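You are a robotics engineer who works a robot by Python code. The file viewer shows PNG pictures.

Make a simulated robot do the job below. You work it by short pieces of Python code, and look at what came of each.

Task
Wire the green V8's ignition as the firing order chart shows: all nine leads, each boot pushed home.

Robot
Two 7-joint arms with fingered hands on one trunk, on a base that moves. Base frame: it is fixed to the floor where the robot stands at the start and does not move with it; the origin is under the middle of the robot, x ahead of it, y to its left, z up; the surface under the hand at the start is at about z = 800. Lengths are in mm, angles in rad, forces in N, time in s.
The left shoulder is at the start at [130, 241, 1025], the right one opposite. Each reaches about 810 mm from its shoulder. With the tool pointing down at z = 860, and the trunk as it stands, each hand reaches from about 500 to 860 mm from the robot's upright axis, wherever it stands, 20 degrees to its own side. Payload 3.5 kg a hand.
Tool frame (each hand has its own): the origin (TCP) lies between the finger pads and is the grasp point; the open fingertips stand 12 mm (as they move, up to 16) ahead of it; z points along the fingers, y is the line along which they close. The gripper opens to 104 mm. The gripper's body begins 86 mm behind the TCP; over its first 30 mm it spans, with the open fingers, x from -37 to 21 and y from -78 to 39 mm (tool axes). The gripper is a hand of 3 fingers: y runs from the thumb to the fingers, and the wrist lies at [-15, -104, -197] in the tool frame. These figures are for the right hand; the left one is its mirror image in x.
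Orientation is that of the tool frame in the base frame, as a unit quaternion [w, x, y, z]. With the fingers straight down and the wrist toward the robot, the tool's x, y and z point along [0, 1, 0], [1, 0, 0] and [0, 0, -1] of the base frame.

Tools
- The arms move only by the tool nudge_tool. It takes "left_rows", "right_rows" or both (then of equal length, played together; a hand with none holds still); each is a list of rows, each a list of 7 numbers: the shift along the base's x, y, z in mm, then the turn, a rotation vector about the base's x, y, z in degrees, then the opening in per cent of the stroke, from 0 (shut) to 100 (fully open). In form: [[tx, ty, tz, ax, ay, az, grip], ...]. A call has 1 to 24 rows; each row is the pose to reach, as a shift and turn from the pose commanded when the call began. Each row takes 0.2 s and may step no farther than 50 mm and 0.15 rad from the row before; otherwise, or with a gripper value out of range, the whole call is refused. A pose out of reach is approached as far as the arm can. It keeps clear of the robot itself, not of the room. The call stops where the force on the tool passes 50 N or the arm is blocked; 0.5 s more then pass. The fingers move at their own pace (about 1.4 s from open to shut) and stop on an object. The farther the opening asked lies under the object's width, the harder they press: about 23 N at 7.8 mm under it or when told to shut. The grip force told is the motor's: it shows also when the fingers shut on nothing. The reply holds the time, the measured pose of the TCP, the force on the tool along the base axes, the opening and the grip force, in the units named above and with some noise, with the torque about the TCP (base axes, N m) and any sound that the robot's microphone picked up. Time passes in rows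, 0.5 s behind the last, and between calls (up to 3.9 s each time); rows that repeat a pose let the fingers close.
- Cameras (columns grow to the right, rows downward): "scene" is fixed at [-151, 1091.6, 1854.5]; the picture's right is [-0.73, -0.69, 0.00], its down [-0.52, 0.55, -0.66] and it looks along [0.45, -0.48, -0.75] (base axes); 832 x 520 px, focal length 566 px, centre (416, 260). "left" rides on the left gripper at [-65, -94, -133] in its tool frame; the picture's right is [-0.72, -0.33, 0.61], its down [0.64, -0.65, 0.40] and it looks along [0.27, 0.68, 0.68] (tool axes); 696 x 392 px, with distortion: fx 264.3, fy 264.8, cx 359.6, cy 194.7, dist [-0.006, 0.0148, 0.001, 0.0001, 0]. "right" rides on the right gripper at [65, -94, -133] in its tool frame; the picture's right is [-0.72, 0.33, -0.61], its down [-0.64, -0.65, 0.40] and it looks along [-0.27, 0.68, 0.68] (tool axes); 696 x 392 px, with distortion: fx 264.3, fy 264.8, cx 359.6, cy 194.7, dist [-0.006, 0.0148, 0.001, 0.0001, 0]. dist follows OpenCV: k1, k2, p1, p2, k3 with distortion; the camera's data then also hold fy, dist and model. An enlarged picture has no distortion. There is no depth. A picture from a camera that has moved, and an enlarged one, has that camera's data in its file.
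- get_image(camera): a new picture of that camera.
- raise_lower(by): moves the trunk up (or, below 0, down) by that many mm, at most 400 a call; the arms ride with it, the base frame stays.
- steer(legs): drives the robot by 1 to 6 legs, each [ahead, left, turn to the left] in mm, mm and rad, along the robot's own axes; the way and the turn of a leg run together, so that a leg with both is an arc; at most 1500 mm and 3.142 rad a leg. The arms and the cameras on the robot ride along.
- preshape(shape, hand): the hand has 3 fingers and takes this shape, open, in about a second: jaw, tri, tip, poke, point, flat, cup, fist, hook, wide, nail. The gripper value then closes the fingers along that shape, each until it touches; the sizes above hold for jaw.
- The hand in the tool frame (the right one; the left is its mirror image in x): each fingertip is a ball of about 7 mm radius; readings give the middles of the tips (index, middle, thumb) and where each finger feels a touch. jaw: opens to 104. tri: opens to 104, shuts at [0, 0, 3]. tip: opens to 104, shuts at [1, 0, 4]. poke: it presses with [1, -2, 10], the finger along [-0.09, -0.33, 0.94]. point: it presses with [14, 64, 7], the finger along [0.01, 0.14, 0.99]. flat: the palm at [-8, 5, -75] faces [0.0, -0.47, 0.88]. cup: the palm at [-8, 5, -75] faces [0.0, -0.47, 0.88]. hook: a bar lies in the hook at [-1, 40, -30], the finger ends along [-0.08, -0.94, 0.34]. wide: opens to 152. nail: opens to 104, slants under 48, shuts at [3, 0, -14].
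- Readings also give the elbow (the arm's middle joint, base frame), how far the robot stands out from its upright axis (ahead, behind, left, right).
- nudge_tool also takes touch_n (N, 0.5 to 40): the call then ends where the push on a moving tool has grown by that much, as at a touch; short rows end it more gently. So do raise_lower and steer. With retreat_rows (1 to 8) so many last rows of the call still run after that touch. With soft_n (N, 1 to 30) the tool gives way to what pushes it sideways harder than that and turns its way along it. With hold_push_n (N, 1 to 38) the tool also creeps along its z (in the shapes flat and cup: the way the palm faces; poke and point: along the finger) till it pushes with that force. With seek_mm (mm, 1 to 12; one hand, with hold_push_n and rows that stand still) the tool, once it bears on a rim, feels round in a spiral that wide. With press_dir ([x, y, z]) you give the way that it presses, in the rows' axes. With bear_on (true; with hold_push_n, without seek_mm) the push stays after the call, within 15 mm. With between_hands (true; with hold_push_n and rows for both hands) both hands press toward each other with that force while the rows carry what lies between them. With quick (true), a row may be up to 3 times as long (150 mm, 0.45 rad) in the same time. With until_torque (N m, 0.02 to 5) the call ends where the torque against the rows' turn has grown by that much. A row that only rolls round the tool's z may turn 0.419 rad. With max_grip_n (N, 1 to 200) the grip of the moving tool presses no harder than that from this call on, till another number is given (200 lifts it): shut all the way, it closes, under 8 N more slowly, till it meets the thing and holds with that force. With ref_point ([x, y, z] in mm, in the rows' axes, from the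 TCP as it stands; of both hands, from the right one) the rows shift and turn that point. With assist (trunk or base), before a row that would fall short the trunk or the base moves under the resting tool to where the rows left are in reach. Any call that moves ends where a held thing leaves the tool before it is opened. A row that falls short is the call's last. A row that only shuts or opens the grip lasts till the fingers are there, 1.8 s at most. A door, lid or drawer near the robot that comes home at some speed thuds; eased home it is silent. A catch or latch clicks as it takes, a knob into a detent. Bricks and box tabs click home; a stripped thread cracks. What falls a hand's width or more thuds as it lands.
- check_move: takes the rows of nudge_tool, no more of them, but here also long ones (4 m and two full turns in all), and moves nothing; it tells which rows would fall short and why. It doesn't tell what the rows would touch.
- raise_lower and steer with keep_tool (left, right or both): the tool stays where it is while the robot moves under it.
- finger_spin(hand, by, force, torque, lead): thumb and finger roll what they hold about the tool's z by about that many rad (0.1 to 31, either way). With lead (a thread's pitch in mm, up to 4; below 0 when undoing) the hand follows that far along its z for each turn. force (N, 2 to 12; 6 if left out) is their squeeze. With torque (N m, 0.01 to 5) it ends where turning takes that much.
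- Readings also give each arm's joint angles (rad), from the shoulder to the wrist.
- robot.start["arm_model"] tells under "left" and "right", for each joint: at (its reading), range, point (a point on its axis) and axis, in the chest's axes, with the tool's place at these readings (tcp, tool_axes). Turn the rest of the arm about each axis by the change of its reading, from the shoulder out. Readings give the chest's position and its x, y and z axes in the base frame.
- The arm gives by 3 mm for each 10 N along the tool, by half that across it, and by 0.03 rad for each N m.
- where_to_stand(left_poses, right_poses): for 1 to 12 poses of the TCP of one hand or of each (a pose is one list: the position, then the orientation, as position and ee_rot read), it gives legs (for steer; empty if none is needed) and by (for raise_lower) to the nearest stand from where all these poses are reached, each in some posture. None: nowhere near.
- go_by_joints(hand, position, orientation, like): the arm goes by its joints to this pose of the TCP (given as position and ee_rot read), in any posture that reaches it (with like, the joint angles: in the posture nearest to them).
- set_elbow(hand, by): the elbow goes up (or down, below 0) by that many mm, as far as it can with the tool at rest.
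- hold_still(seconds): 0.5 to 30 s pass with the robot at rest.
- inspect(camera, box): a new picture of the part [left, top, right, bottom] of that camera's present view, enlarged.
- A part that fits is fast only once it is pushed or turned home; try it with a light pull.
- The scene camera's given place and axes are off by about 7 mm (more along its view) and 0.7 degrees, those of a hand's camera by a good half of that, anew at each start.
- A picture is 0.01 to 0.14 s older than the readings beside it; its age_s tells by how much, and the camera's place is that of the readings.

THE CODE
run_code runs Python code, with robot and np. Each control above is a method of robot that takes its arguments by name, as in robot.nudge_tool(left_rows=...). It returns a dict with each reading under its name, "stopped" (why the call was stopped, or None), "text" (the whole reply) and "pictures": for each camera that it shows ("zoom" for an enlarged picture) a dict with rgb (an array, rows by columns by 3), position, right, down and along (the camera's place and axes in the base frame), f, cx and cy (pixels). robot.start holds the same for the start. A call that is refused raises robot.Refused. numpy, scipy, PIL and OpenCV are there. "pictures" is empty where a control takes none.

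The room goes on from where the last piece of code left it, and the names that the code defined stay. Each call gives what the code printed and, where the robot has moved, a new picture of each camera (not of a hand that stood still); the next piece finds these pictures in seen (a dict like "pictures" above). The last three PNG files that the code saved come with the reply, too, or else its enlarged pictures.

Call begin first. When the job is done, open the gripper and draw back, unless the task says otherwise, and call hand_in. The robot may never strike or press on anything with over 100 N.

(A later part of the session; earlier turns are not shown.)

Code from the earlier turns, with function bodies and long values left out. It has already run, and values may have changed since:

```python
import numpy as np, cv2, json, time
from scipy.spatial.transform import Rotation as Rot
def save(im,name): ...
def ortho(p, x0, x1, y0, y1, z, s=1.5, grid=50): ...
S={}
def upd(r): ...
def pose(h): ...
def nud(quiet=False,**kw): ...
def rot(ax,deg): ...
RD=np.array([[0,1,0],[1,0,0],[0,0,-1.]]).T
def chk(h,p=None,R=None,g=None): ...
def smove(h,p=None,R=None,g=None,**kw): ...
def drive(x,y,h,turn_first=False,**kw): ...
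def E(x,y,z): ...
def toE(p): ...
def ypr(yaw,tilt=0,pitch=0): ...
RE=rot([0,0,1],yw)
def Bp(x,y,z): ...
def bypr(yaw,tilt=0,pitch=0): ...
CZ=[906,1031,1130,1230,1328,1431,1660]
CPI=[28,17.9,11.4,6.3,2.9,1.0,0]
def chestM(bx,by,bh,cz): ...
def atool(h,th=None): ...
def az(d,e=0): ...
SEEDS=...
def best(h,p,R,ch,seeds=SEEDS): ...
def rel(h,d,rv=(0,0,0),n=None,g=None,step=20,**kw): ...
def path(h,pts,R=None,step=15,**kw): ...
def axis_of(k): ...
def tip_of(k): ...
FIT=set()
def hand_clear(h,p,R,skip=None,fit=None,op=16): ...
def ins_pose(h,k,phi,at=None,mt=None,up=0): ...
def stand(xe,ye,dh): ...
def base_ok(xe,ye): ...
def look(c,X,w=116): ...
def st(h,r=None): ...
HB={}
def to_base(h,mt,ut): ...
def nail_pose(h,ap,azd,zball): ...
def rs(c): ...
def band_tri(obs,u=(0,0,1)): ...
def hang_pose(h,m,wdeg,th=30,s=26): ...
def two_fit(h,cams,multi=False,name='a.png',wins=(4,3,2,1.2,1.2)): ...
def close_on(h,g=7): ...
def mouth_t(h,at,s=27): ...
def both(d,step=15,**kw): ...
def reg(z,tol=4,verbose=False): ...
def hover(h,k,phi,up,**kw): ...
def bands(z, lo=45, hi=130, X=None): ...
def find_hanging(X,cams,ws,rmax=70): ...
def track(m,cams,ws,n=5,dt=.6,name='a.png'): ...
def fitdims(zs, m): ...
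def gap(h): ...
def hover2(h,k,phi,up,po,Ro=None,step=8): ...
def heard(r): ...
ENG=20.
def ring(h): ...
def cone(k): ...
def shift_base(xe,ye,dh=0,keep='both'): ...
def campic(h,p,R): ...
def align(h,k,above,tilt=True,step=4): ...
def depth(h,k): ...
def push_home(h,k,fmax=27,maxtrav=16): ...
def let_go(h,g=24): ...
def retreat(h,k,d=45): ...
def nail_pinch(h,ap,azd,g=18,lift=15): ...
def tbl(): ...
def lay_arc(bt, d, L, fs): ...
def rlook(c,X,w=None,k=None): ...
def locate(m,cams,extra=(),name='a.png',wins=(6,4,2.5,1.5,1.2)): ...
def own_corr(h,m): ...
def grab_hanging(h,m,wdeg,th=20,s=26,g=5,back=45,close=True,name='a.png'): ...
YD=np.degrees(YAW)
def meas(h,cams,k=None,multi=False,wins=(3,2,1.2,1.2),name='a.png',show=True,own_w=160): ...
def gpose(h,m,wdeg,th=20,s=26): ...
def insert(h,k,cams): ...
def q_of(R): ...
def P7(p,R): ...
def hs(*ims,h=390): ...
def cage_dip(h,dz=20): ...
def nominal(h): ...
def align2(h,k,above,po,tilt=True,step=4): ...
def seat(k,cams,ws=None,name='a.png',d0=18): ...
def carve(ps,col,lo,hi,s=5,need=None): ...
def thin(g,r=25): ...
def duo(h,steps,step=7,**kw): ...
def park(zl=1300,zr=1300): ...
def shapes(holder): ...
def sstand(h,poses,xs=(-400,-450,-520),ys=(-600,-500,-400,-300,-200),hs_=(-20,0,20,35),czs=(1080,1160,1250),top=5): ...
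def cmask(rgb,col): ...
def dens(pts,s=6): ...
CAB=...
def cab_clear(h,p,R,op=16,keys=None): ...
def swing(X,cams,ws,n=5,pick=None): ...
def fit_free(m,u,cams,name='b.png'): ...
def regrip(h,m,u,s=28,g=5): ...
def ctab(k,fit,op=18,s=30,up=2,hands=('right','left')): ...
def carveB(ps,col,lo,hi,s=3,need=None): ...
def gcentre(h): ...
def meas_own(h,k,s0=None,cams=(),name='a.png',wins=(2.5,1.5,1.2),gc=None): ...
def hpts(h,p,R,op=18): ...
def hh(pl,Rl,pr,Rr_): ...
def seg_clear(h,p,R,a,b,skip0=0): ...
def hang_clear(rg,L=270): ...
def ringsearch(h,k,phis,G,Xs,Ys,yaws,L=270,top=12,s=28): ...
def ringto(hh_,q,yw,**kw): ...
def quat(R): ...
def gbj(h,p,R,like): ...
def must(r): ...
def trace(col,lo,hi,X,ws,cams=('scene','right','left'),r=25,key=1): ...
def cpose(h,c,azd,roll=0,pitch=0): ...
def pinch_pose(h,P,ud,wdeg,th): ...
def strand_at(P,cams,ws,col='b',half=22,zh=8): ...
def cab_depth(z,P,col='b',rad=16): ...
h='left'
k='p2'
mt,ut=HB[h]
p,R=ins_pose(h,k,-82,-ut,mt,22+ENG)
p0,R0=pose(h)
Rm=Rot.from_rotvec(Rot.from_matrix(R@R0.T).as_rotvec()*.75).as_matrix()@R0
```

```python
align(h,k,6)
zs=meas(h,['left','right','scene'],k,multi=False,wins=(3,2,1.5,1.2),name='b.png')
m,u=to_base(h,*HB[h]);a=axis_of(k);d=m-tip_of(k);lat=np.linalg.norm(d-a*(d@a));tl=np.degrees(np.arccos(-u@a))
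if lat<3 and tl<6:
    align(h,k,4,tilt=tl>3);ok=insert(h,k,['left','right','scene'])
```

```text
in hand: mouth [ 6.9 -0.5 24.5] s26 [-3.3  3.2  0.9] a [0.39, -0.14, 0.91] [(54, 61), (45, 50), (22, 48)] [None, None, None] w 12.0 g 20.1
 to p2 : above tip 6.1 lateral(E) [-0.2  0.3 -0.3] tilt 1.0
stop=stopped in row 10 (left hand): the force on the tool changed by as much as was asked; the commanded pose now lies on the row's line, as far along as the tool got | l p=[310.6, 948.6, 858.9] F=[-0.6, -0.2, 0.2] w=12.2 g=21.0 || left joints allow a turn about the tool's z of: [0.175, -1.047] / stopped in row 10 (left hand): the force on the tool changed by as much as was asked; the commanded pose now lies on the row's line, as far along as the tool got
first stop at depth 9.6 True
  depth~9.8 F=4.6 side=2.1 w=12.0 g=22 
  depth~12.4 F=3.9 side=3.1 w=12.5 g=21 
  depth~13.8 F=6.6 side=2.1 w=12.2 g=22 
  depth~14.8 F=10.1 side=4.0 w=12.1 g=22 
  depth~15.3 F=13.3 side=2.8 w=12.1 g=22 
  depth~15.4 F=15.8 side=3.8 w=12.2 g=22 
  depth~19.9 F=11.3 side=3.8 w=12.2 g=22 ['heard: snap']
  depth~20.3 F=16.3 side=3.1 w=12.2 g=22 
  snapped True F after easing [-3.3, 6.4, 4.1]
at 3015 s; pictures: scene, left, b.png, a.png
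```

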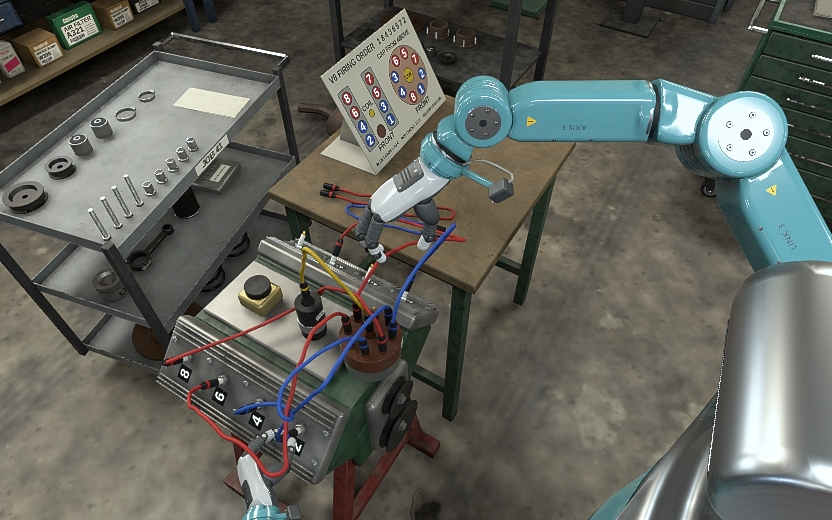

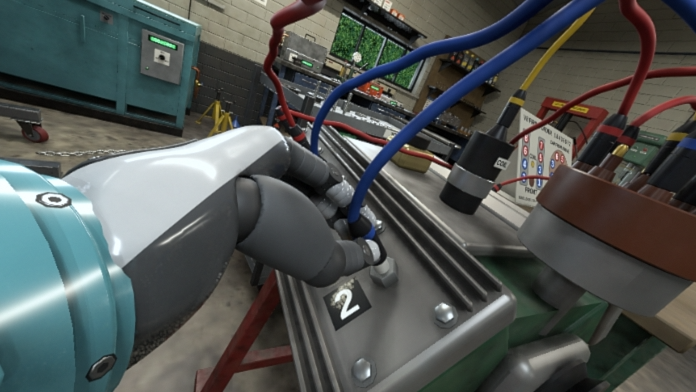

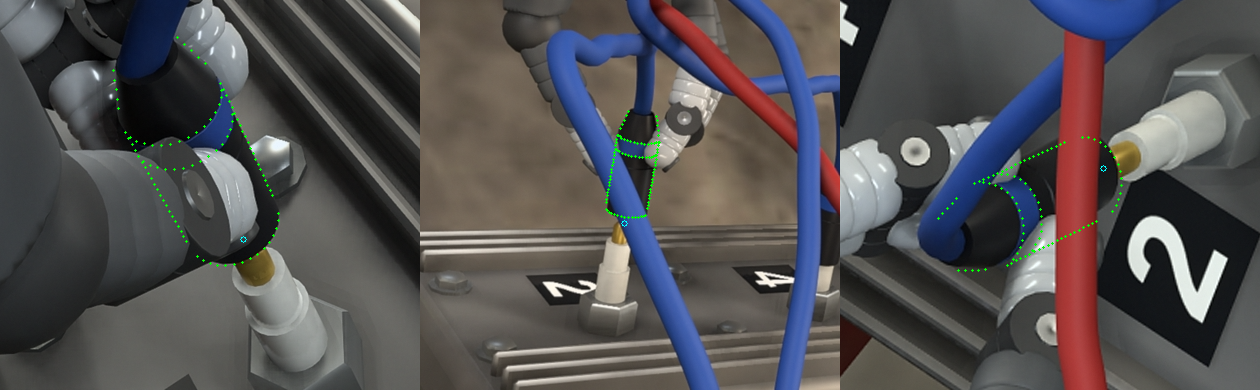

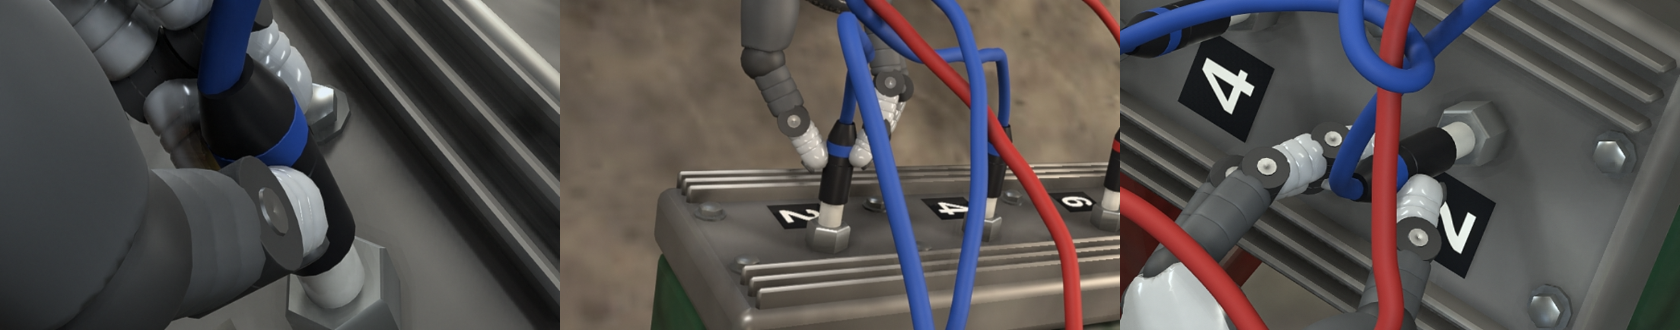

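```python
rel(h,-a*1.5,step=1,quiet=True)
let_go(h,24);FIT.add('p2')
p,R=pose(h)
must(path(h,[p+RE@[0,18,4],p+RE@[-3,48,8],p+RE@[-60,60,12],p+RE@[-130,60,20]],step=8,touch_n=3,quiet=True))
m2,u2=seat(k,['right','scene'],{'scene':70})
drive(*stand(-780,140,0))
print(np.round(S['left_joint angles'],2),np.round(S['right_joint angles'],2),toE(pose('left')[0]),toE(pose('right')[0]))
```

```text
p2 depth 19.9 lateral [-0.6 -0.1  0.1] tilt 1.1 [(82, 93), (34, 71)]
stop=None | l p=[-71.8, 1048.5, 869.2] F=[0.0, 0.8, -0.3] w=24.4 g=0.0 | r p=[48.4, 821.6, 1260.0] F=[0.0, 0.5, -0.1] w=46.2 g=0.0
base [-475.5, 684.9, 0.212]
[ 0.7  1.1 -1.5  1.5  1.1  0.7  1.2] [ 2.4  0.1 -2.2  1.1 -0.5  0.9  2.8] [-308.6  404.9  869.2] [-240.3  157.4 1260. ]
at 3028 s; pictures: scene, right, left, a.png
```

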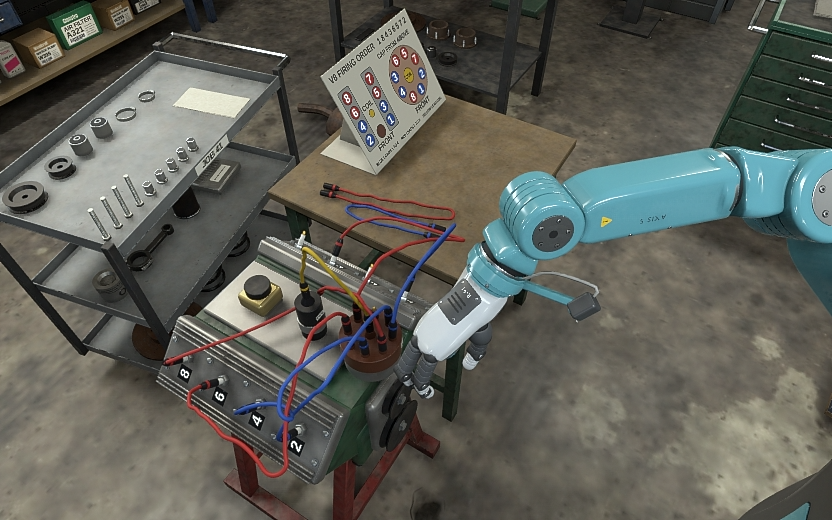

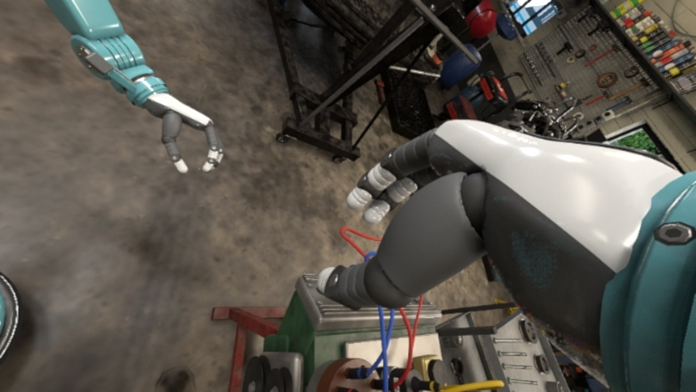

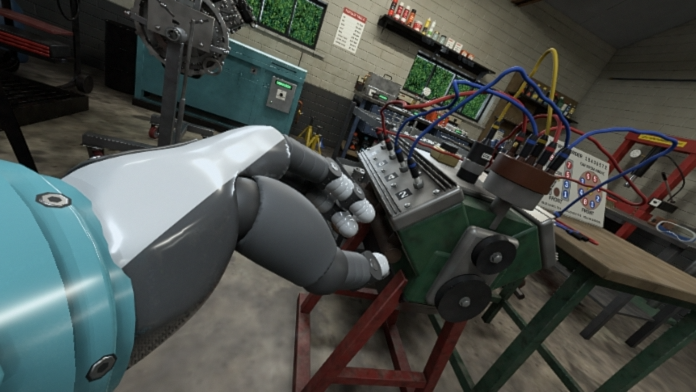

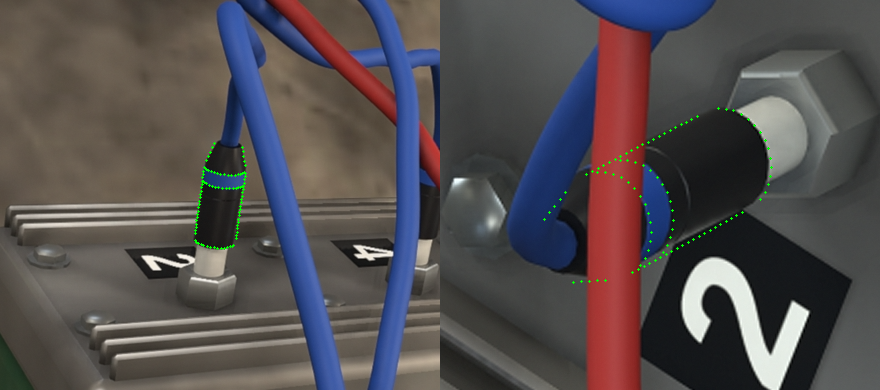

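```python
gbj('right',Bp(520,-260,1290),bypr(10),[2.0,.8,-1.25,1.7,1.4,-1.6,.78])
gbj('left',Bp(490,290,1200),bypr(-10),[1.8,.8,-1.25,1.77,1.27,-1.5,.78])
drive(*stand(-660,60,0))
must(smove('left',E(-130,330,1150),ypr(-50),step=25,quiet=True))
must(smove('right',E(-130,-190,1230),ypr(30),step=25,quiet=True))
ps=trace('b',(-120,-60,860),(160,300,1200),(0,100,1020),(240,400,420),r=25)
save(hs(*[p['rgb'] for p in ps],h=330),'a.png')
```

```text
None [ 1.9  0.9 -1.2  1.7  1.4 -1.6  0.6] [-263. -126. 1289.]
None [ 1.7  1.1 -1.2  1.9  1.4 -1.5  0.7] [-289.  425. 1200.]
stop=None | l p=[77.3, 1023.3, 1200.0] F=[0.0, -0.1, -0.7] w=24.4 g=0.1 | r p=[220.1, 491.6, 1290.5] F=[-0.8, -0.5, -0.4] w=46.3 g=0.1
base [-336.1, 638.8, 0.214]
[[-10, 227, 1013, 63], [81, 226, 957, 19], [117, 226, 892, 6], [4, 225, 996, 43], [95, 221, 941, 14], [135, 217, 865, 15], [15, 215, 975, 83], [28, 214, 958, 34], [0, 209, 996, 97], [40, 203, 957, 55], [22, 202, 1034, 31], [-15, 196, 1020, 81], [55, 194, 935, 61], [-5, 192, 1004, 22], [-28, 192, 1041, 52], [33, 190, 1024, 53], [41, 186, 1012, 6], [72, 183, 913, 83], [21, 178, 1040, 69], [-21, 177, 1031, 35], [-35, 174, 1055, 118], [86, 173, 893, 111], [97, 166, 869, 93], [30, 165, 1028, 53], [-44, 161, 1071, 101], [42, 160, 1014, 8], [14, 150, 1044, 45], [-29, 148, 1049, 25], [106, 145, 862, 15], [99, 144, 875, 11], [24, 139, 1029, 83], [-45, 138, 1077, 80], [35, 130, 1014, 5], [-32, 125, 1056, 116], [10, 124, 1042, 76], [20, 115, 1028, 45], [-53, 113, 1115, 15], [35, 110, 990, 16], [-74, 106, 1117, 28], [-3, 104, 1040, 25], [-35, 104, 1064, 77], [7, 99, 1032, 33], [19, 97, 1012, 55], [-63, 94, 1092, 46], [-23, 88, 1045, 84], [5, 83, 1023, 67], [-43, 78, 1075, 59], [-10, 74, 1033, 70], [-28, 70, 1054, 88], [-8, 57, 1015, 85], [-17, 47, 1038, 47], [-39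, 45, 1079, 35], [-86, 45, 1093, 40], [-18, 45, 992, 47], [-29, 40, 1053, 83], [5, 26, 988, 44], [-21, 18, 1039, 61], [-39, 18, 1065, 56], [-12, 16, 1027, 5], [-57, 6, 1052, 54], [13, 4, 966, 46], [17, 4, 942, 28], [-63, -2, 1075, 26], [-30, -3, 1045, 82], [-20, -13, 1026, 54], [23, -13, 945, 50], [30, -14, 927, 26], [-43, -16, 990, 52], [-39, -25, 1012, 31], [-38, -35, 1032, 114], [-18, -37, 980, 21], [-55, -42, 1076, 34], [-27, -44, 1000, 75], [-45, -45, 1054, 81], [-34, -55, 1033, 50]]
at 3039 s; pictures: scene, right, left, a.png
```

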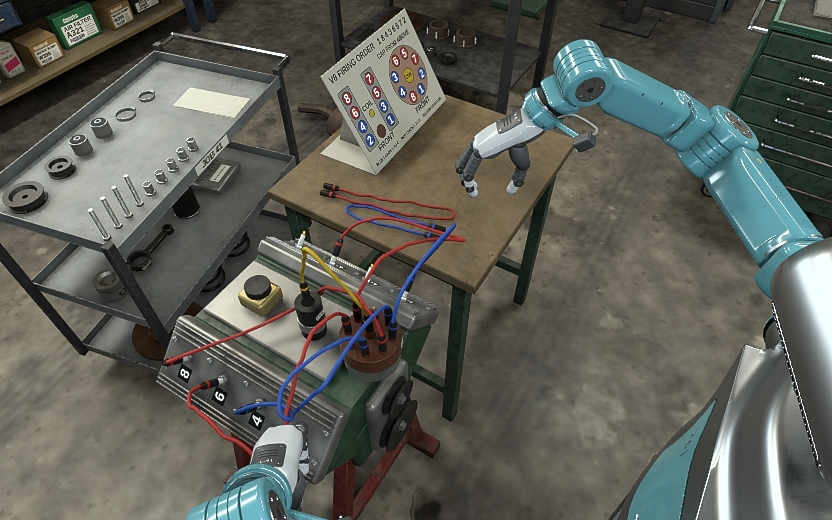

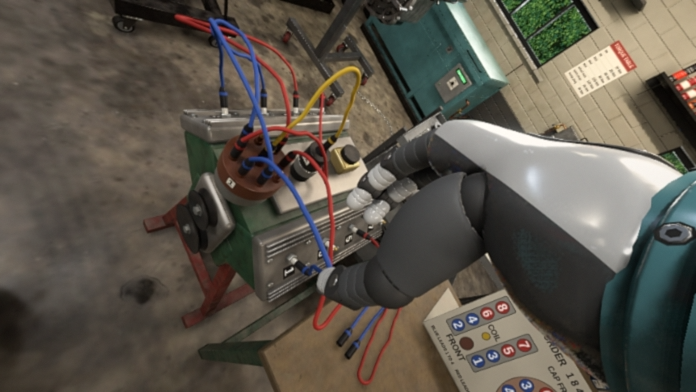

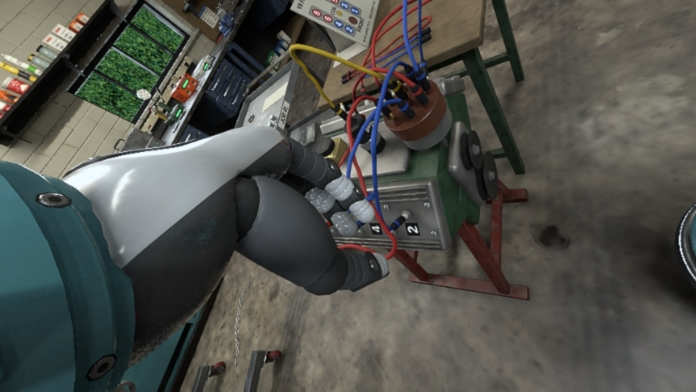

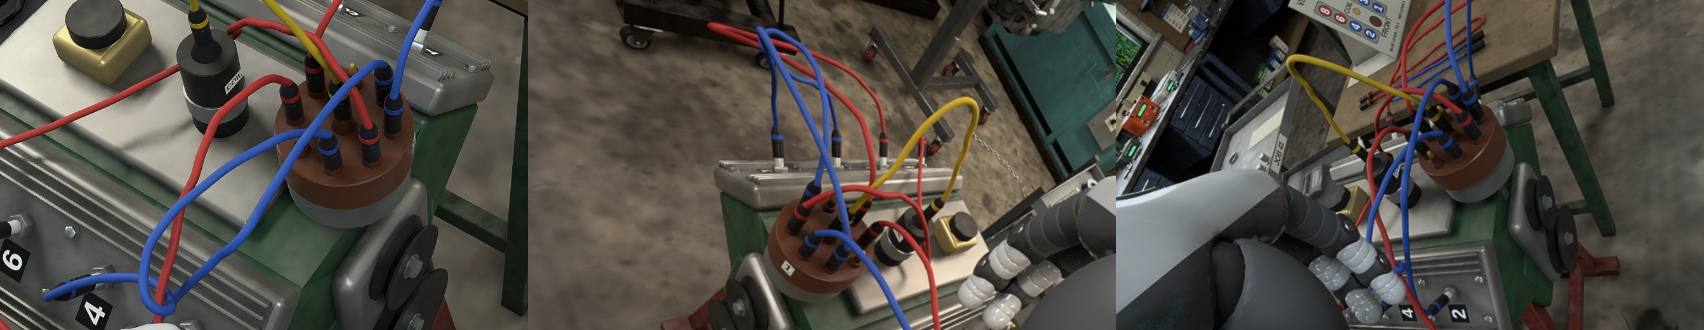

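```python
CAB['2']=dens([(-16,-40,1000),(-19,-25,1024),(-27,-2,1046),(-33,40,1060),(-37,80,1070),(-43,138,1077),(-35,174,1055),(-15,196,1020),(5,210,985),(25,218,935),(44,232,868)])
at=atool('right',np.radians(20));mt=np.array([0,1,3.])+at*28
for th in (20,30):
  at=atool('right',np.radians(th));mt=np.array([0,1,3.])+at*30
  for phi in (15,25,35,45,55,90,105):
    p,R=ins_pose('right','c7',phi,at,mt,2);print(th,phi,hand_clear('right',p,R,'c7',fit=FIT,op=14),[cab_clear('right',p,R,14,[q])[:2] for q in ('1','2','5','8','y')])
z=look('scene',np.array([640,370,800.]),190);o=ortho(z,380,900,200,520,803,s=2,grid=50);save(o,'a.png')
```

```text
20 15 (0.5, 'cC') [(0, '1'), (-4, '2'), (6, '5'), (0, '8'), (3, 'y')]
20 25 (2.9, 'cC') [(1, '1'), (-8, '2'), (0, '5'), (6, '8'), (6, 'y')]
20 35 (6.5, 'cC') [(3, '1'), (-8, '2'), (-5, '5'), (13, '8'), (10, 'y')]
20 45 (4.7, 'c2') [(1, '1'), (-8, '2'), (-8, '5'), (20, '8'), (15, 'y')]
20 55 (1.5, 'c2') [(-3, '1'), (-8, '2'), (-9, '5'), (27, '8'), (19, 'y')]
20 90 (-1.4, 'c2') [(-1, '1'), (-1, '2'), (-1, '5'), (29, '8'), (34, 'y')]
20 105 (1.4, 'c5') [(-2, '1'), (5, '2'), (-5, '5'), (21, '8'), (36, 'y')]
30 15 (0.5, 'cC') [(-11, '1'), (-13, '2'), (14, '5'), (5, '8'), (4, 'y')]
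30 25 (4.1, 'cC') [(-14, '1'), (-13, '2'), (8, '5'), (12, '8'), (8, 'y')]
30 35 (5.1, 'c2') [(-14, '1'), (-11, '2'), (3, '5'), (20, '8'), (13, 'y')]
30 45 (1.6, 'c2') [(-11, '1'), (-10, '2'), (-3, '5'), (28, '8'), (18, 'y')]
30 55 (-1.0, 'c2') [(-11, '1'), (-9, '2'), (-8, '5'), (34, '8'), (23, 'y')]
30 90 (-1.3, 'c2') [(-10, '1'), (0, '2'), (-8, '5'), (36, '8'), (35, 'y')]
30 105 (2.2, 'c2') [(-19, '1'), (7, '2'), (-3, '5'), (27, '8'), (36, 'y')]
at 3039 s; pictures: a.png
```

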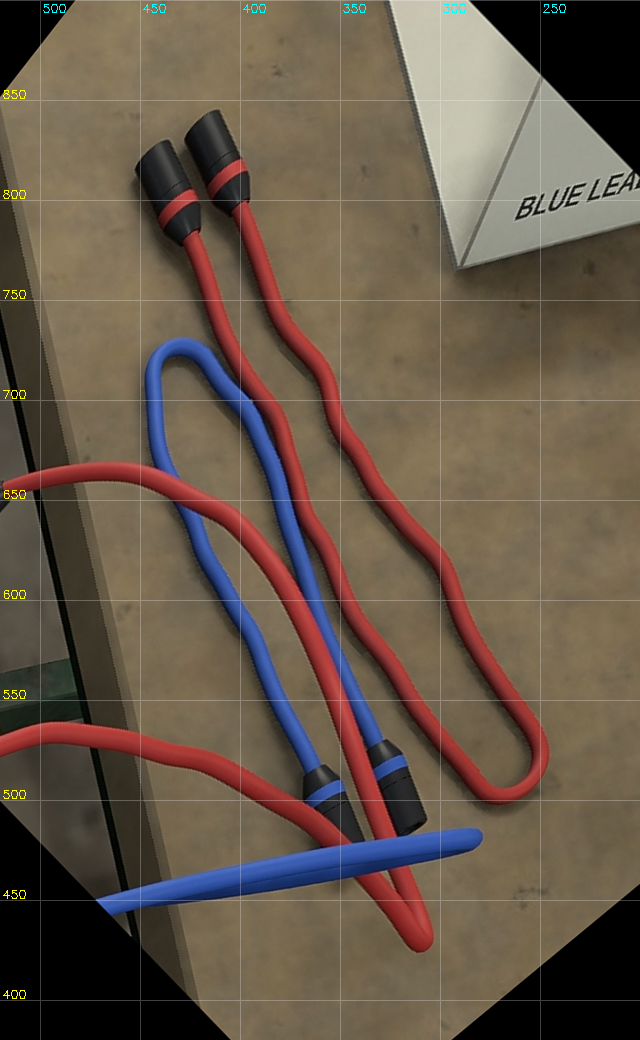

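```python
must(smove('left',Bp(450,270,1300),bypr(0),step=35,quiet=True))
must(smove('right',Bp(450,-250,1300),bypr(0),step=35,quiet=True))
drive(*stand(-630,-720,0))
shapes('left')
r=upd(robot.raise_lower(by=-50));print(S['chest position'])
h='left';azd=33
pn,Rn=nail_pose(h,[503,264],azd,807)
must(smove(h,pn+[0,0,200],Rn,g=18,step=30,quiet=True))
must(smove(h,pn+[0,0,60],Rn,step=20,quiet=True))
X=np.array([510,268,803.])
zs=[look('scene',X,60),look('left',X,170)]
g=carveB(zs,'r',(480,230,803),(560,310,804),s=1,need=2);d=(g-X)@az(azd);ap=g[d<d.min()+7].mean(0);print(ap)
save(hs(ortho(zs[1],470,570,215,315,803,s=4,grid=20),ortho(zs[0],470,570,215,315,803,s=4,grid=20)),'a.png')
```

```text
stop=None | l p=[243.0, 249.5, 1298.1] F=[-0.3, 1.0, -0.4] w=24.4 g=0.0 | r p=[363.1, -258.1, 1298.2] F=[0.3, 1.1, -0.5] w=46.3 g=0.1
base [-140.3, -119.0, 0.236]
[-96.8, -108.4, 1212.8]
[505.6 259.5 803.5]
at 3057 s; pictures: scene, right, left, a.png
```

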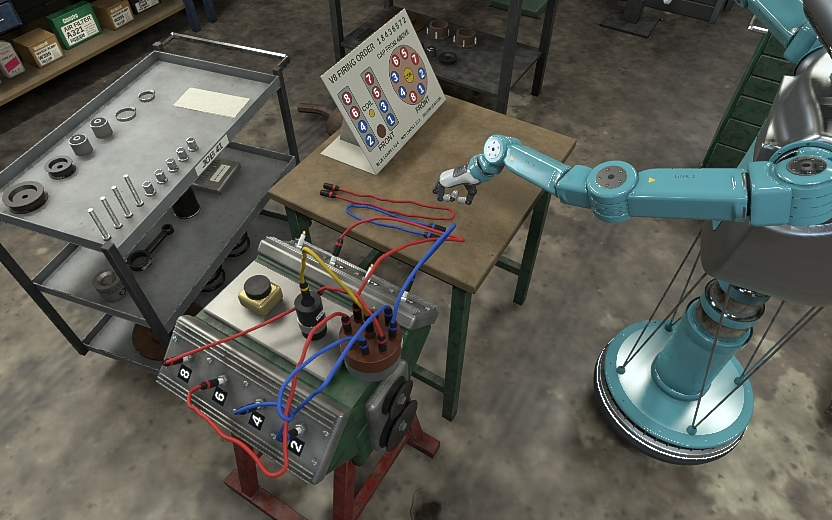

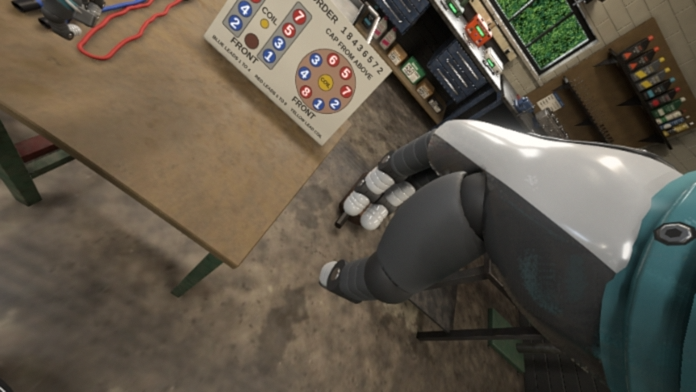

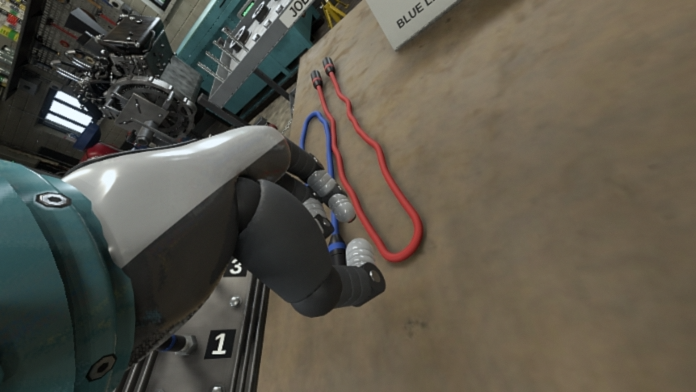

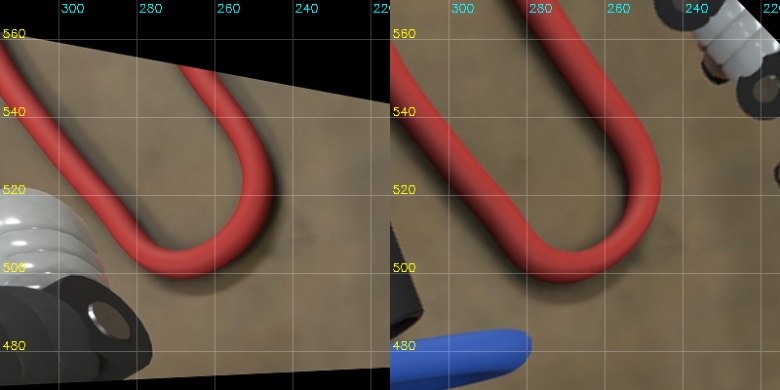

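```python
z=nail_pinch(h,[506,259],azd);print(S['left_grip_width']);save(z['rgb'],'a.png')
```

```text
tips [[-3.8, 17.4, -14.1], [8.5, -4.5, -47.2], [-2.7, -17.7, -15.5]] touch None
stop=None | l p=[501.8, 262.8, 803.5] F=[0.1, 0.3, 0.5] w=0.0 g=5.5 || left hand out of reach, approached as far as the arm can: row 4 (row 4: the arm is stretched; short by 0.0 mm and 0.0 rad) / left joints allow a turn about the tool's z of: [0.349, 0.0]
stop=None | l p=[502.8, 262.3, 818.1] F=[0.6, -0.3, -1.1] w=0.0 g=5.6 || left joints allow a turn about the tool's z of: [0.349, 0.0]
 tips [[-5.0, 3.4, -14.1], [8.1, -2.3, -59.8], [-2.1, -7.7, -14.9]] touch None
0.0
at 3065 s; pictures: scene, left, a.png
```

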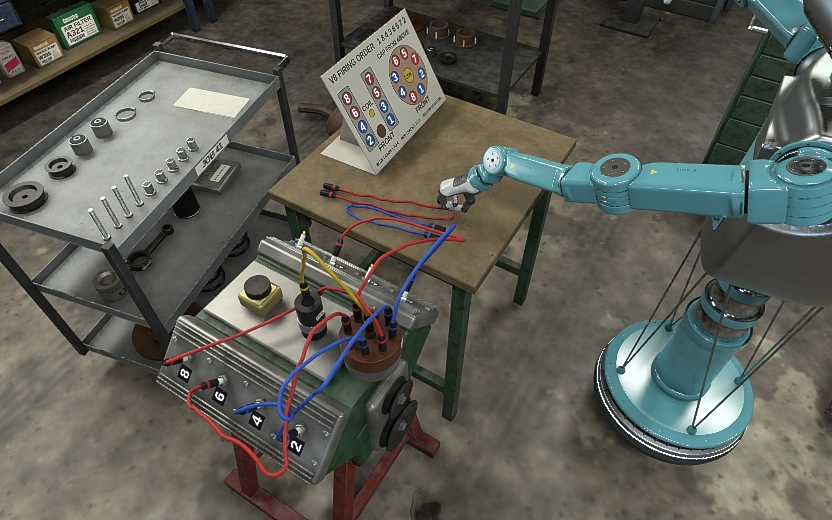

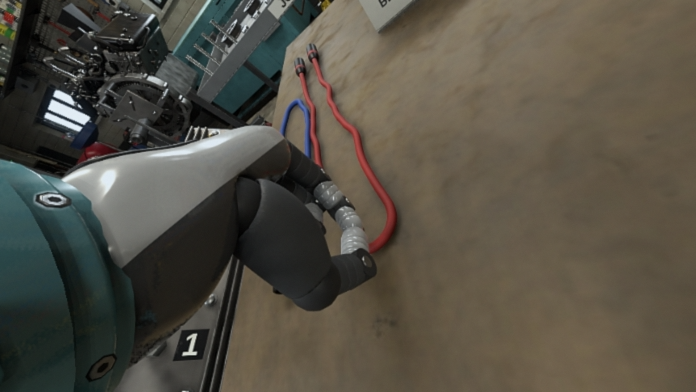

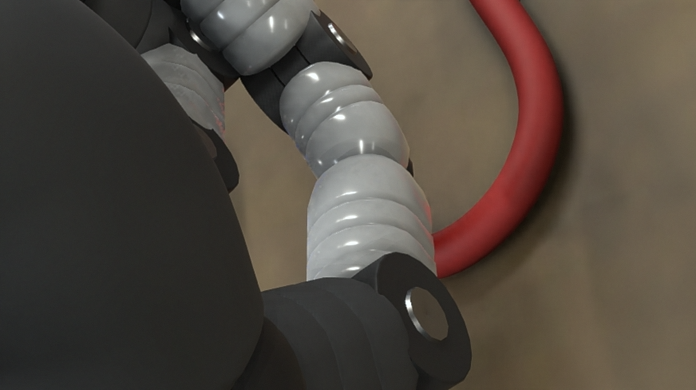

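```python
must(rel(h,[0,0,90],g=18,step=20,quiet=True))
shift_base(-570,-700,0,keep='left')
r=upd(robot.raise_lower(by=-40,keep_tool='left'));print(S['chest position'])
print(chk(h,pn+[0,0,-8],Rn)[1][:120]);print(chk(h,*cpose(h,E(-140,-560,790),20,14,0))[1][:200])
z=nail_pinch(h,[506,259],azd);print(S['left_grip_width']);save(z['rgb'],'a.png')
```

```text
stop=None | l p=[501.0, 263.3, 910.5] F=[0.1, 0.4, -0.8] w=19.8 g=0.1 | r p=[414.8, -224.1, 1249.5] F=[0.0, -0.2, -0.7] w=36.9 g=0.2
base E [-567.6 -701. ] 0.9
[-33.1, -72.7, 1172.1]
every row is in reach
left fingertips at the last pose, as now bent (base frame): [[519.0, 272.0, 797.0], [495.0, 270.0,
every row is in reach
left fingertips at the last pose, as now bent (base frame): [[318.0, 147.0, 787.0], [298.0, 142.0, 822.0], [285.0, 136.0, 789.0]]
stop=stopped in row 6 (left hand): the force on the tool changed by as much as was asked; the commanded pose now lies on the row's line, as far along as the tool got | l p=[505.6, 260.9, 793.6] F=[-0.1, 1.1, 2.4] w=19.5 g=0.0 || left joints allow a turn about the tool's z of: [1.396, -0.873] / stopped in row 6 (left hand): the force on the tool changed by as much as was asked; the commanded pose now lies on the row's line, as far along as the tool got
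 tips [[-2.4, 16.6, -13.3], [7.5, -4.1, -47.5], [-2.5, -17.8, -15.5]] touch [[-5.8, 12.5, -7.3], None, None]
stop=None | l p=[505.6, 260.9, 794.0] F=[-0.2, 0.9, 3.1] w=1.7 g=6.3 || left joints allow a turn about the tool's z of: [1.396, -0.873]
stop=None | l p=[505.8, 262.5, 807.9] F=[-0.9, 0.3, -0.2] w=1.1 g=5.8 || left joints allow a turn about the tool's z of: [1.396, -0.873]
 tips [[-4.3, 4.6, -13.6], [8.1, -1.5, -58.4], [-3.0, -11.6, -15.1]] touch None
1.1
at 3079 s; pictures: scene, right, left, a.png
```

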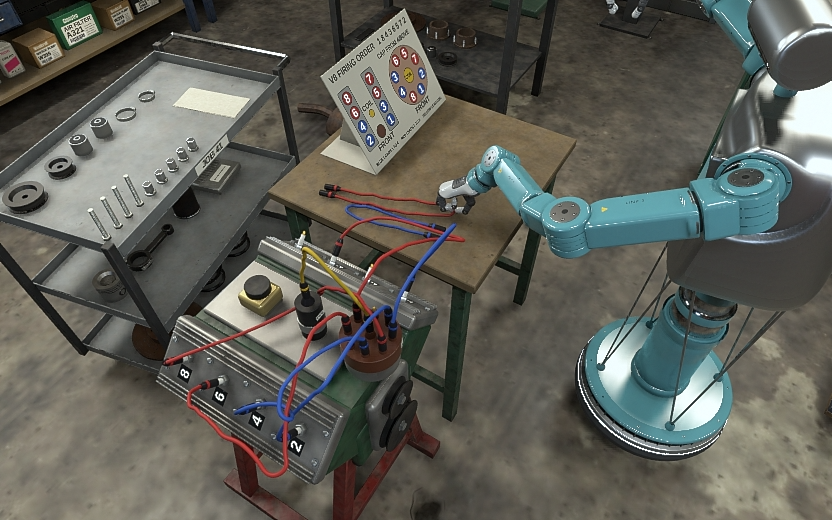

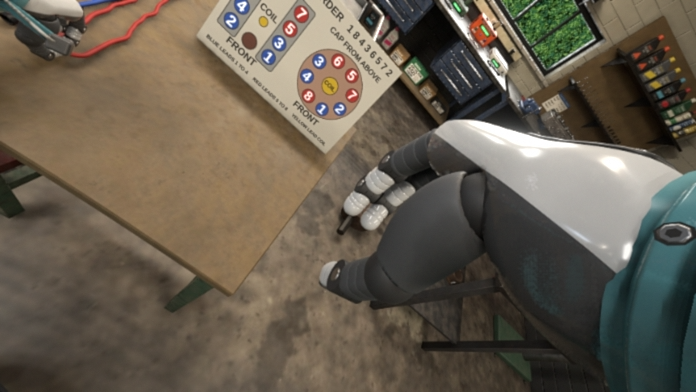

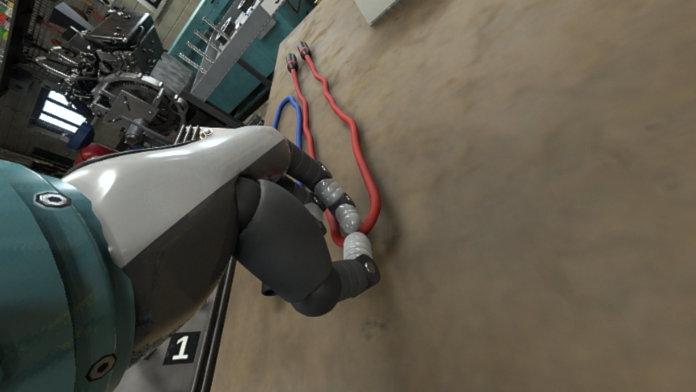

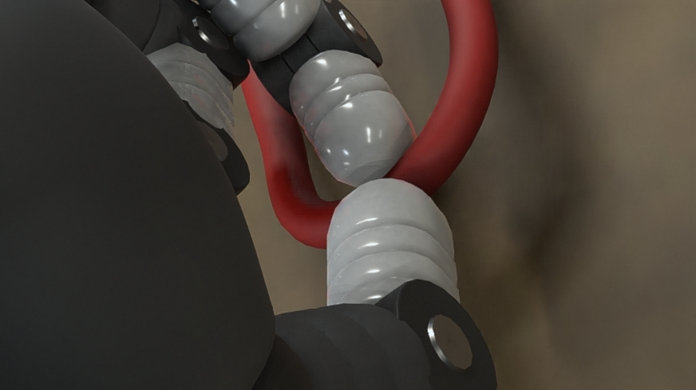

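```python
R2=rot([0,0,1],24)@RD
must(path(h,[E(0,-515,804),E(-90,-540,802),E(-146,-553,796)],R=R2,step=8,touch_n=3,quiet=True));print(S['left_grip_width'])
must(smove('right',E(-150,-790,1020),ypr(35),step=30,quiet=True))
X=E(-135,-551,803)
save(hs(look(h,X,200)['rgb'],look('scene',X,70)['rgb'],look('right',X,130)['rgb'],h=300),'a.png')
```

```text
1.0
at 3092 s; pictures: scene, right, left, a.png
```

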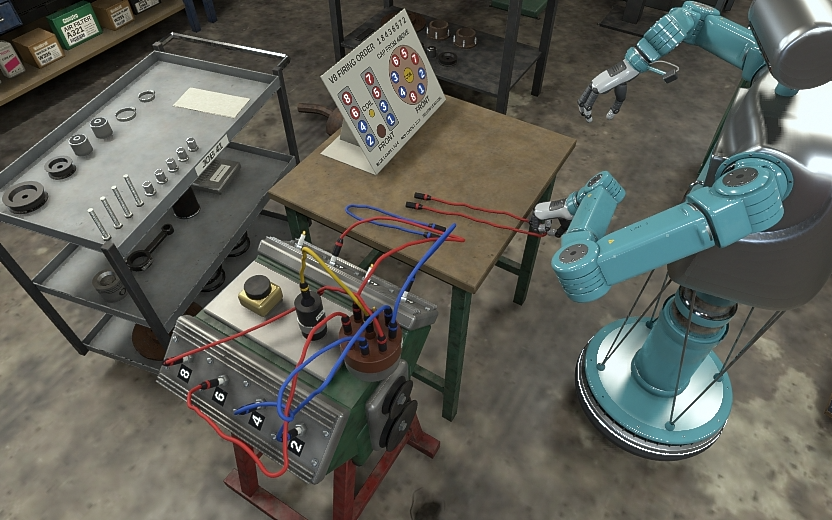

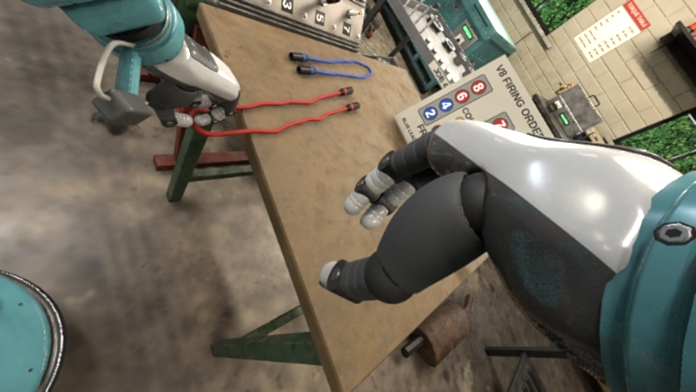

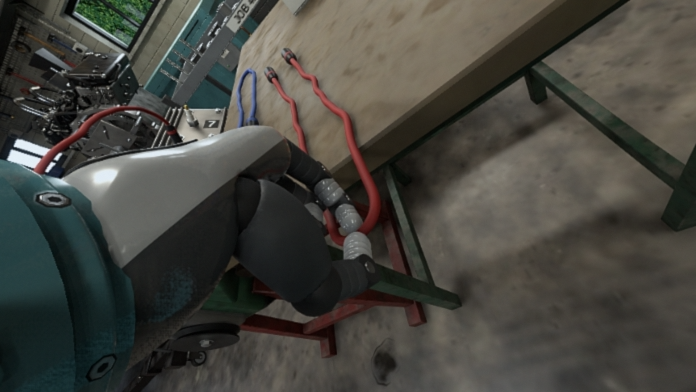

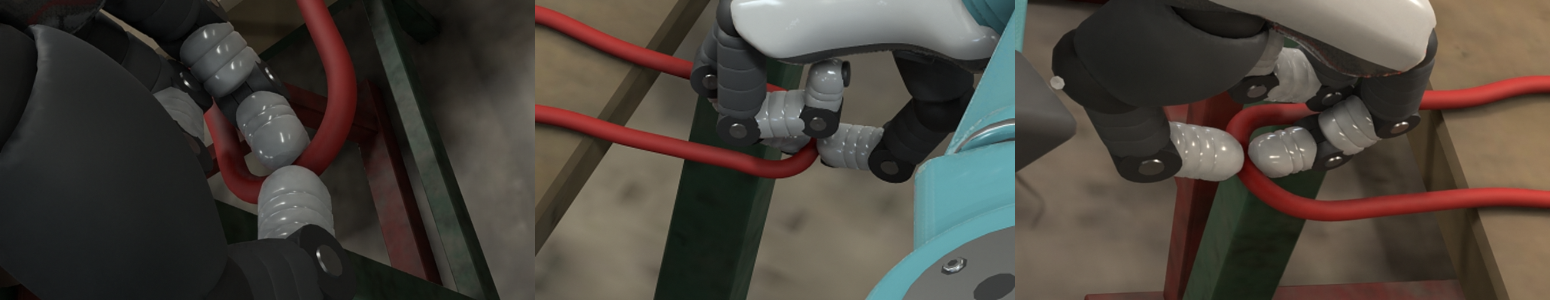

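```python
p,R=pose(h);c=p+R@[-2.5,-.5,-14.5]
nud(quiet=True,**{h+'_rows':[[0,0,0,0,0,0,g_] for g_ in (8,16,28,28,28)]},max_grip_n=8)
p,R=cpose(h,[*(c+az(22)*4+az(112)*1)[:2],788],22,14,4)
r=smove(h,p,R,step=3,astep=3,touch_n=3,quiet=True);st(h,r);upd(robot.hold_still(seconds=.6))
X=pose(h)[0]+[0,0,24];zs=[look(h,X,190),look('scene',X,60),look('right',X,110)]
g=carveB(zs,'r',X-[22,20,30],X+[4,20,25],s=1.5,need=3);p,R=pose(h);T=(np.array(S['left_fingertips'])@R.T+p);print(g.mean(0).round(1),T.round())
save(hs(*[z['rgb'] for z in zs],h=300),'a.png')
```

```text
tips [[-2.0, 21.3, -12.8], [9.1, -4.4, -47.7], [-1.6, -21.9, -15.0]] touch None
code336:6: RuntimeWarning: Mean of empty slice.
  g=carveB(zs,'r',X-[22,20,30],X+[4,20,25],s=1.5,need=3);p,R=pose(h);T=(np.array(S['left_fingertips'])@R.T+p);print(g.mean(0).round(1),T.round())
numpy/_core/_methods.py:136: RuntimeWarning: invalid value encountered in divide
  ret = um.true_divide(
[nan nan nan] [[318. 158. 787.]
 [291. 150. 822.]
 [278. 142. 786.]]
at 3097 s; pictures: scene, left, a.png
```

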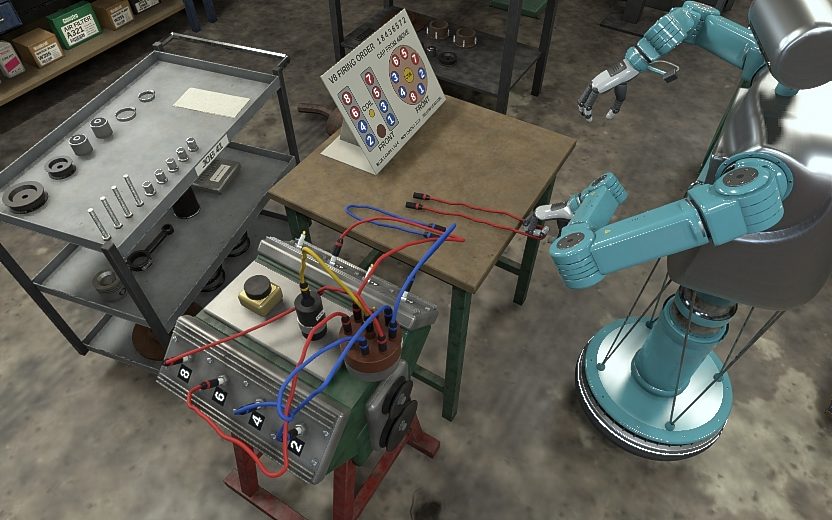

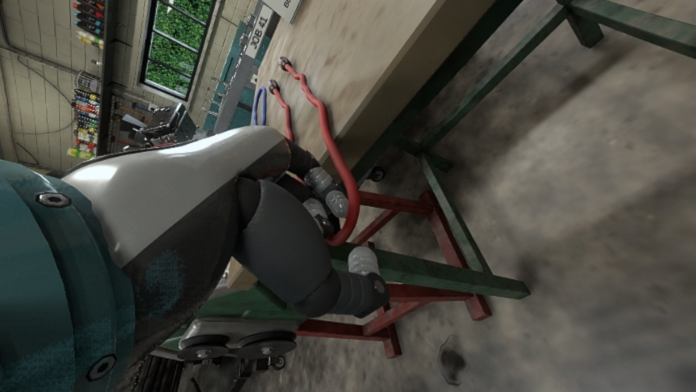

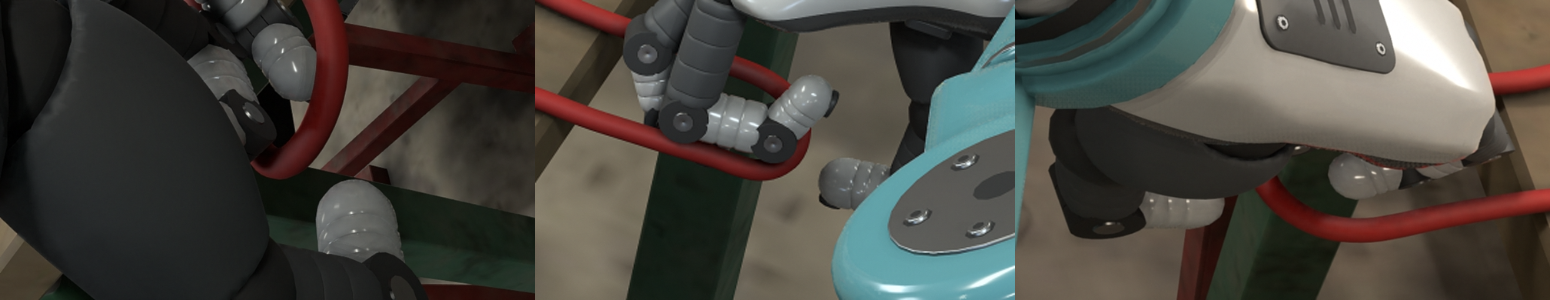

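```python
r=nud(quiet=True,**{h+'_rows':[[0,0,0,0,0,0,g_] for g_ in (22,16,10,5,0,0,0)]},max_grip_n=8);print(S['left_grip_width']);st(h,r)
r=rel(h,[0,0,35],step=6,quiet=True);print(S['left_grip_width']);X=pose(h)[0]+[0,0,22]
save(hs(look(h,X,190)['rgb'],look('scene',X,60)['rgb'],look('right',X,110)['rgb'],h=300),'a.png')
```

```text
0.0
 tips [[-6.1, 2.4, -15.4], [9.1, -3.1, -50.8], [-2.2, -7.0, -16.0]] touch None
0.0
at 3102 s; pictures: scene, left, a.png
```

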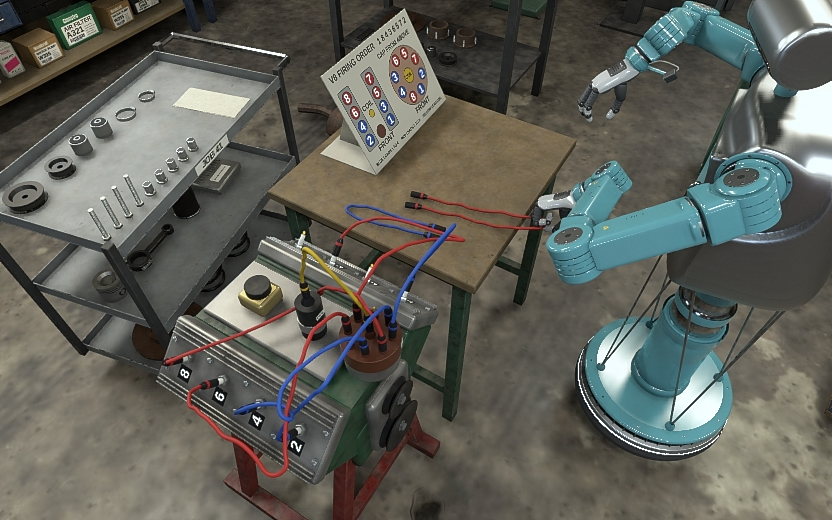

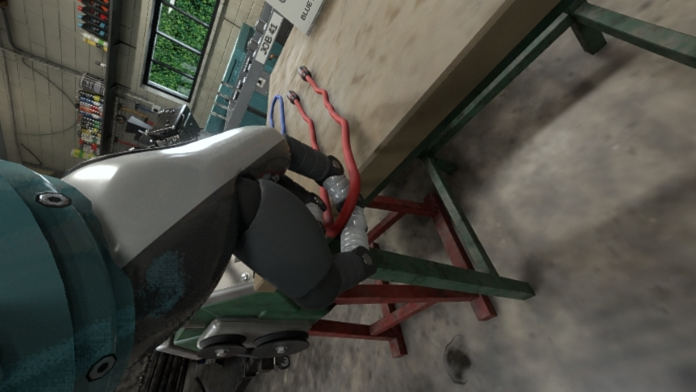

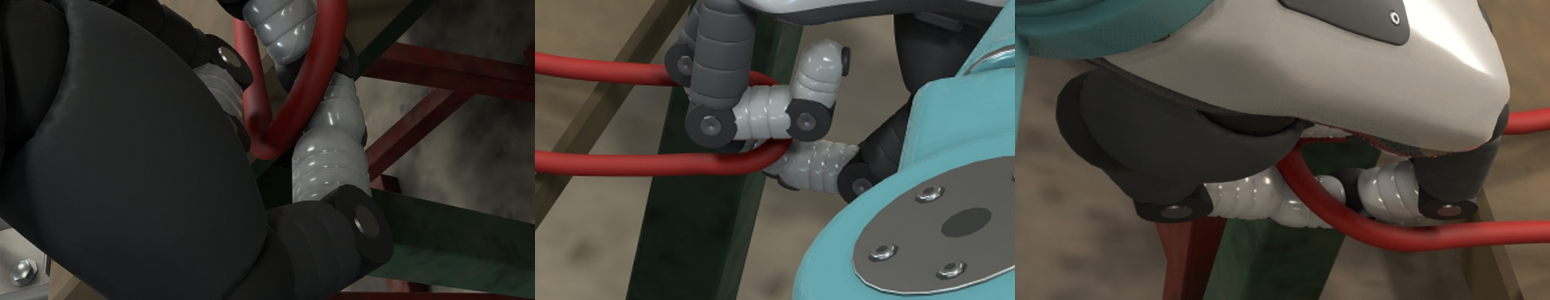

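```python
must(path(h,[E(-130,-552,880),E(-80,-545,980),E(-10,-540,1070),E(50,-540,1130),E(55,-545,1200)],R=ypr(0),step=14,quiet=True))
print(CZ,CPI)
def both_stand(PL,PR,xs,ys,hs_,czs,top=6):
    out=[]
    for xe in xs:
      for ye in ys:
        if not base_ok(xe,ye): continue
        for dh in hs_:
          for cz in czs:
            ch=chestM(*stand(xe,ye,dh),cz);ms=[];ok=True
            for h_,PP in (('left',PL),('right',PR)):
                sh=ch[0]+ch[1]@np.array([20,240 if h_=='left' else -240,0])
                if not all(250<np.linalg.norm(sh-(p+R@np.array([15 if h_=='left' else -15,-104,-197])))<585 for p,R in PP): ok=False
            if not ok: continue
            for h_,PP in (('left',PL),('right',PR)):
                for p,R in PP:
                    o=best(h_,p,R,ch,SEEDS[:2]) if ok else None
                    if o is None: ok=False;break
                    ms.append(round(o[0],2))
            if ok: out.append((min(ms),xe,ye,dh,cz,ms))
    out.sort(key=lambda t:-t[0])
    for o in out[:top]: print(o)
    print(len(out));return out
at=atool('right',np.radians(20));mt=np.array([0,1,3.])+at*28
PR=[ins_pose('right','c7',37,at,mt,0),gpose('right',E(40,-105,1110),YD+37,20,27)]
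for pit in (20,35):
    Ro=ypr(-50,0,pit);PL=[(E(65,-85,1475)-Ro@[0,0,-20],Ro),(E(115,-65,1285)-Ro@[0,0,-20],Ro)];print(pit,(Ro[:,2]@RE).round(2),[round(hh(*a_,*b_)) for a_,b_ in zip(PL,PR[::-1])])
    both_stand(PL,PR,(-420,-480,-540,-600),(-150,-50,50,150),(-30,-15,0),(1250,1320))
```

```text
[906, 1031, 1130, 1230, 1328, 1431, 1660] [28, 17.9, 11.4, 6.3, 2.9, 1.0, 0]
20 [ 0.2 -0.3 -0.9] [136, 146]
(0.38, -480, 150, -30, 1250, [0.53, 0.73, 0.38, 0.4])
(0.36, -480, 150, -30, 1320, [0.61, 0.83, 0.36, 0.47])
(0.35, -420, 150, -30, 1320, [0.55, 0.73, 0.4, 0.35])
(0.3, -480, 150, -15, 1320, [0.3, 0.52, 0.38, 0.31])
(0.29, -540, 50, -15, 1320, [0.53, 0.72, 0.29, 0.35])
(0.28, -540, 50, -15, 1250, [0.31, 0.7, 0.3, 0.28])
34
35 [ 0.4 -0.4 -0.8] [131, 109]
(0.38, -480, 150, -30, 1250, [0.69, 0.78, 0.38, 0.4])
(0.37, -540, 150, -15, 1320, [0.37, 0.53, 0.53, 0.43])
(0.36, -480, 150, -30, 1320, [0.76, 0.78, 0.36, 0.47])
(0.35, -420, 150, -30, 1320, [0.66, 0.56, 0.4, 0.35])
(0.31, -480, 150, -15, 1320, [0.48, 0.62, 0.38, 0.31])
(0.29, -540, 50, -15, 1320, [0.69, 0.82, 0.29, 0.35])
46
at 3111 s; pictures: scene, left
```

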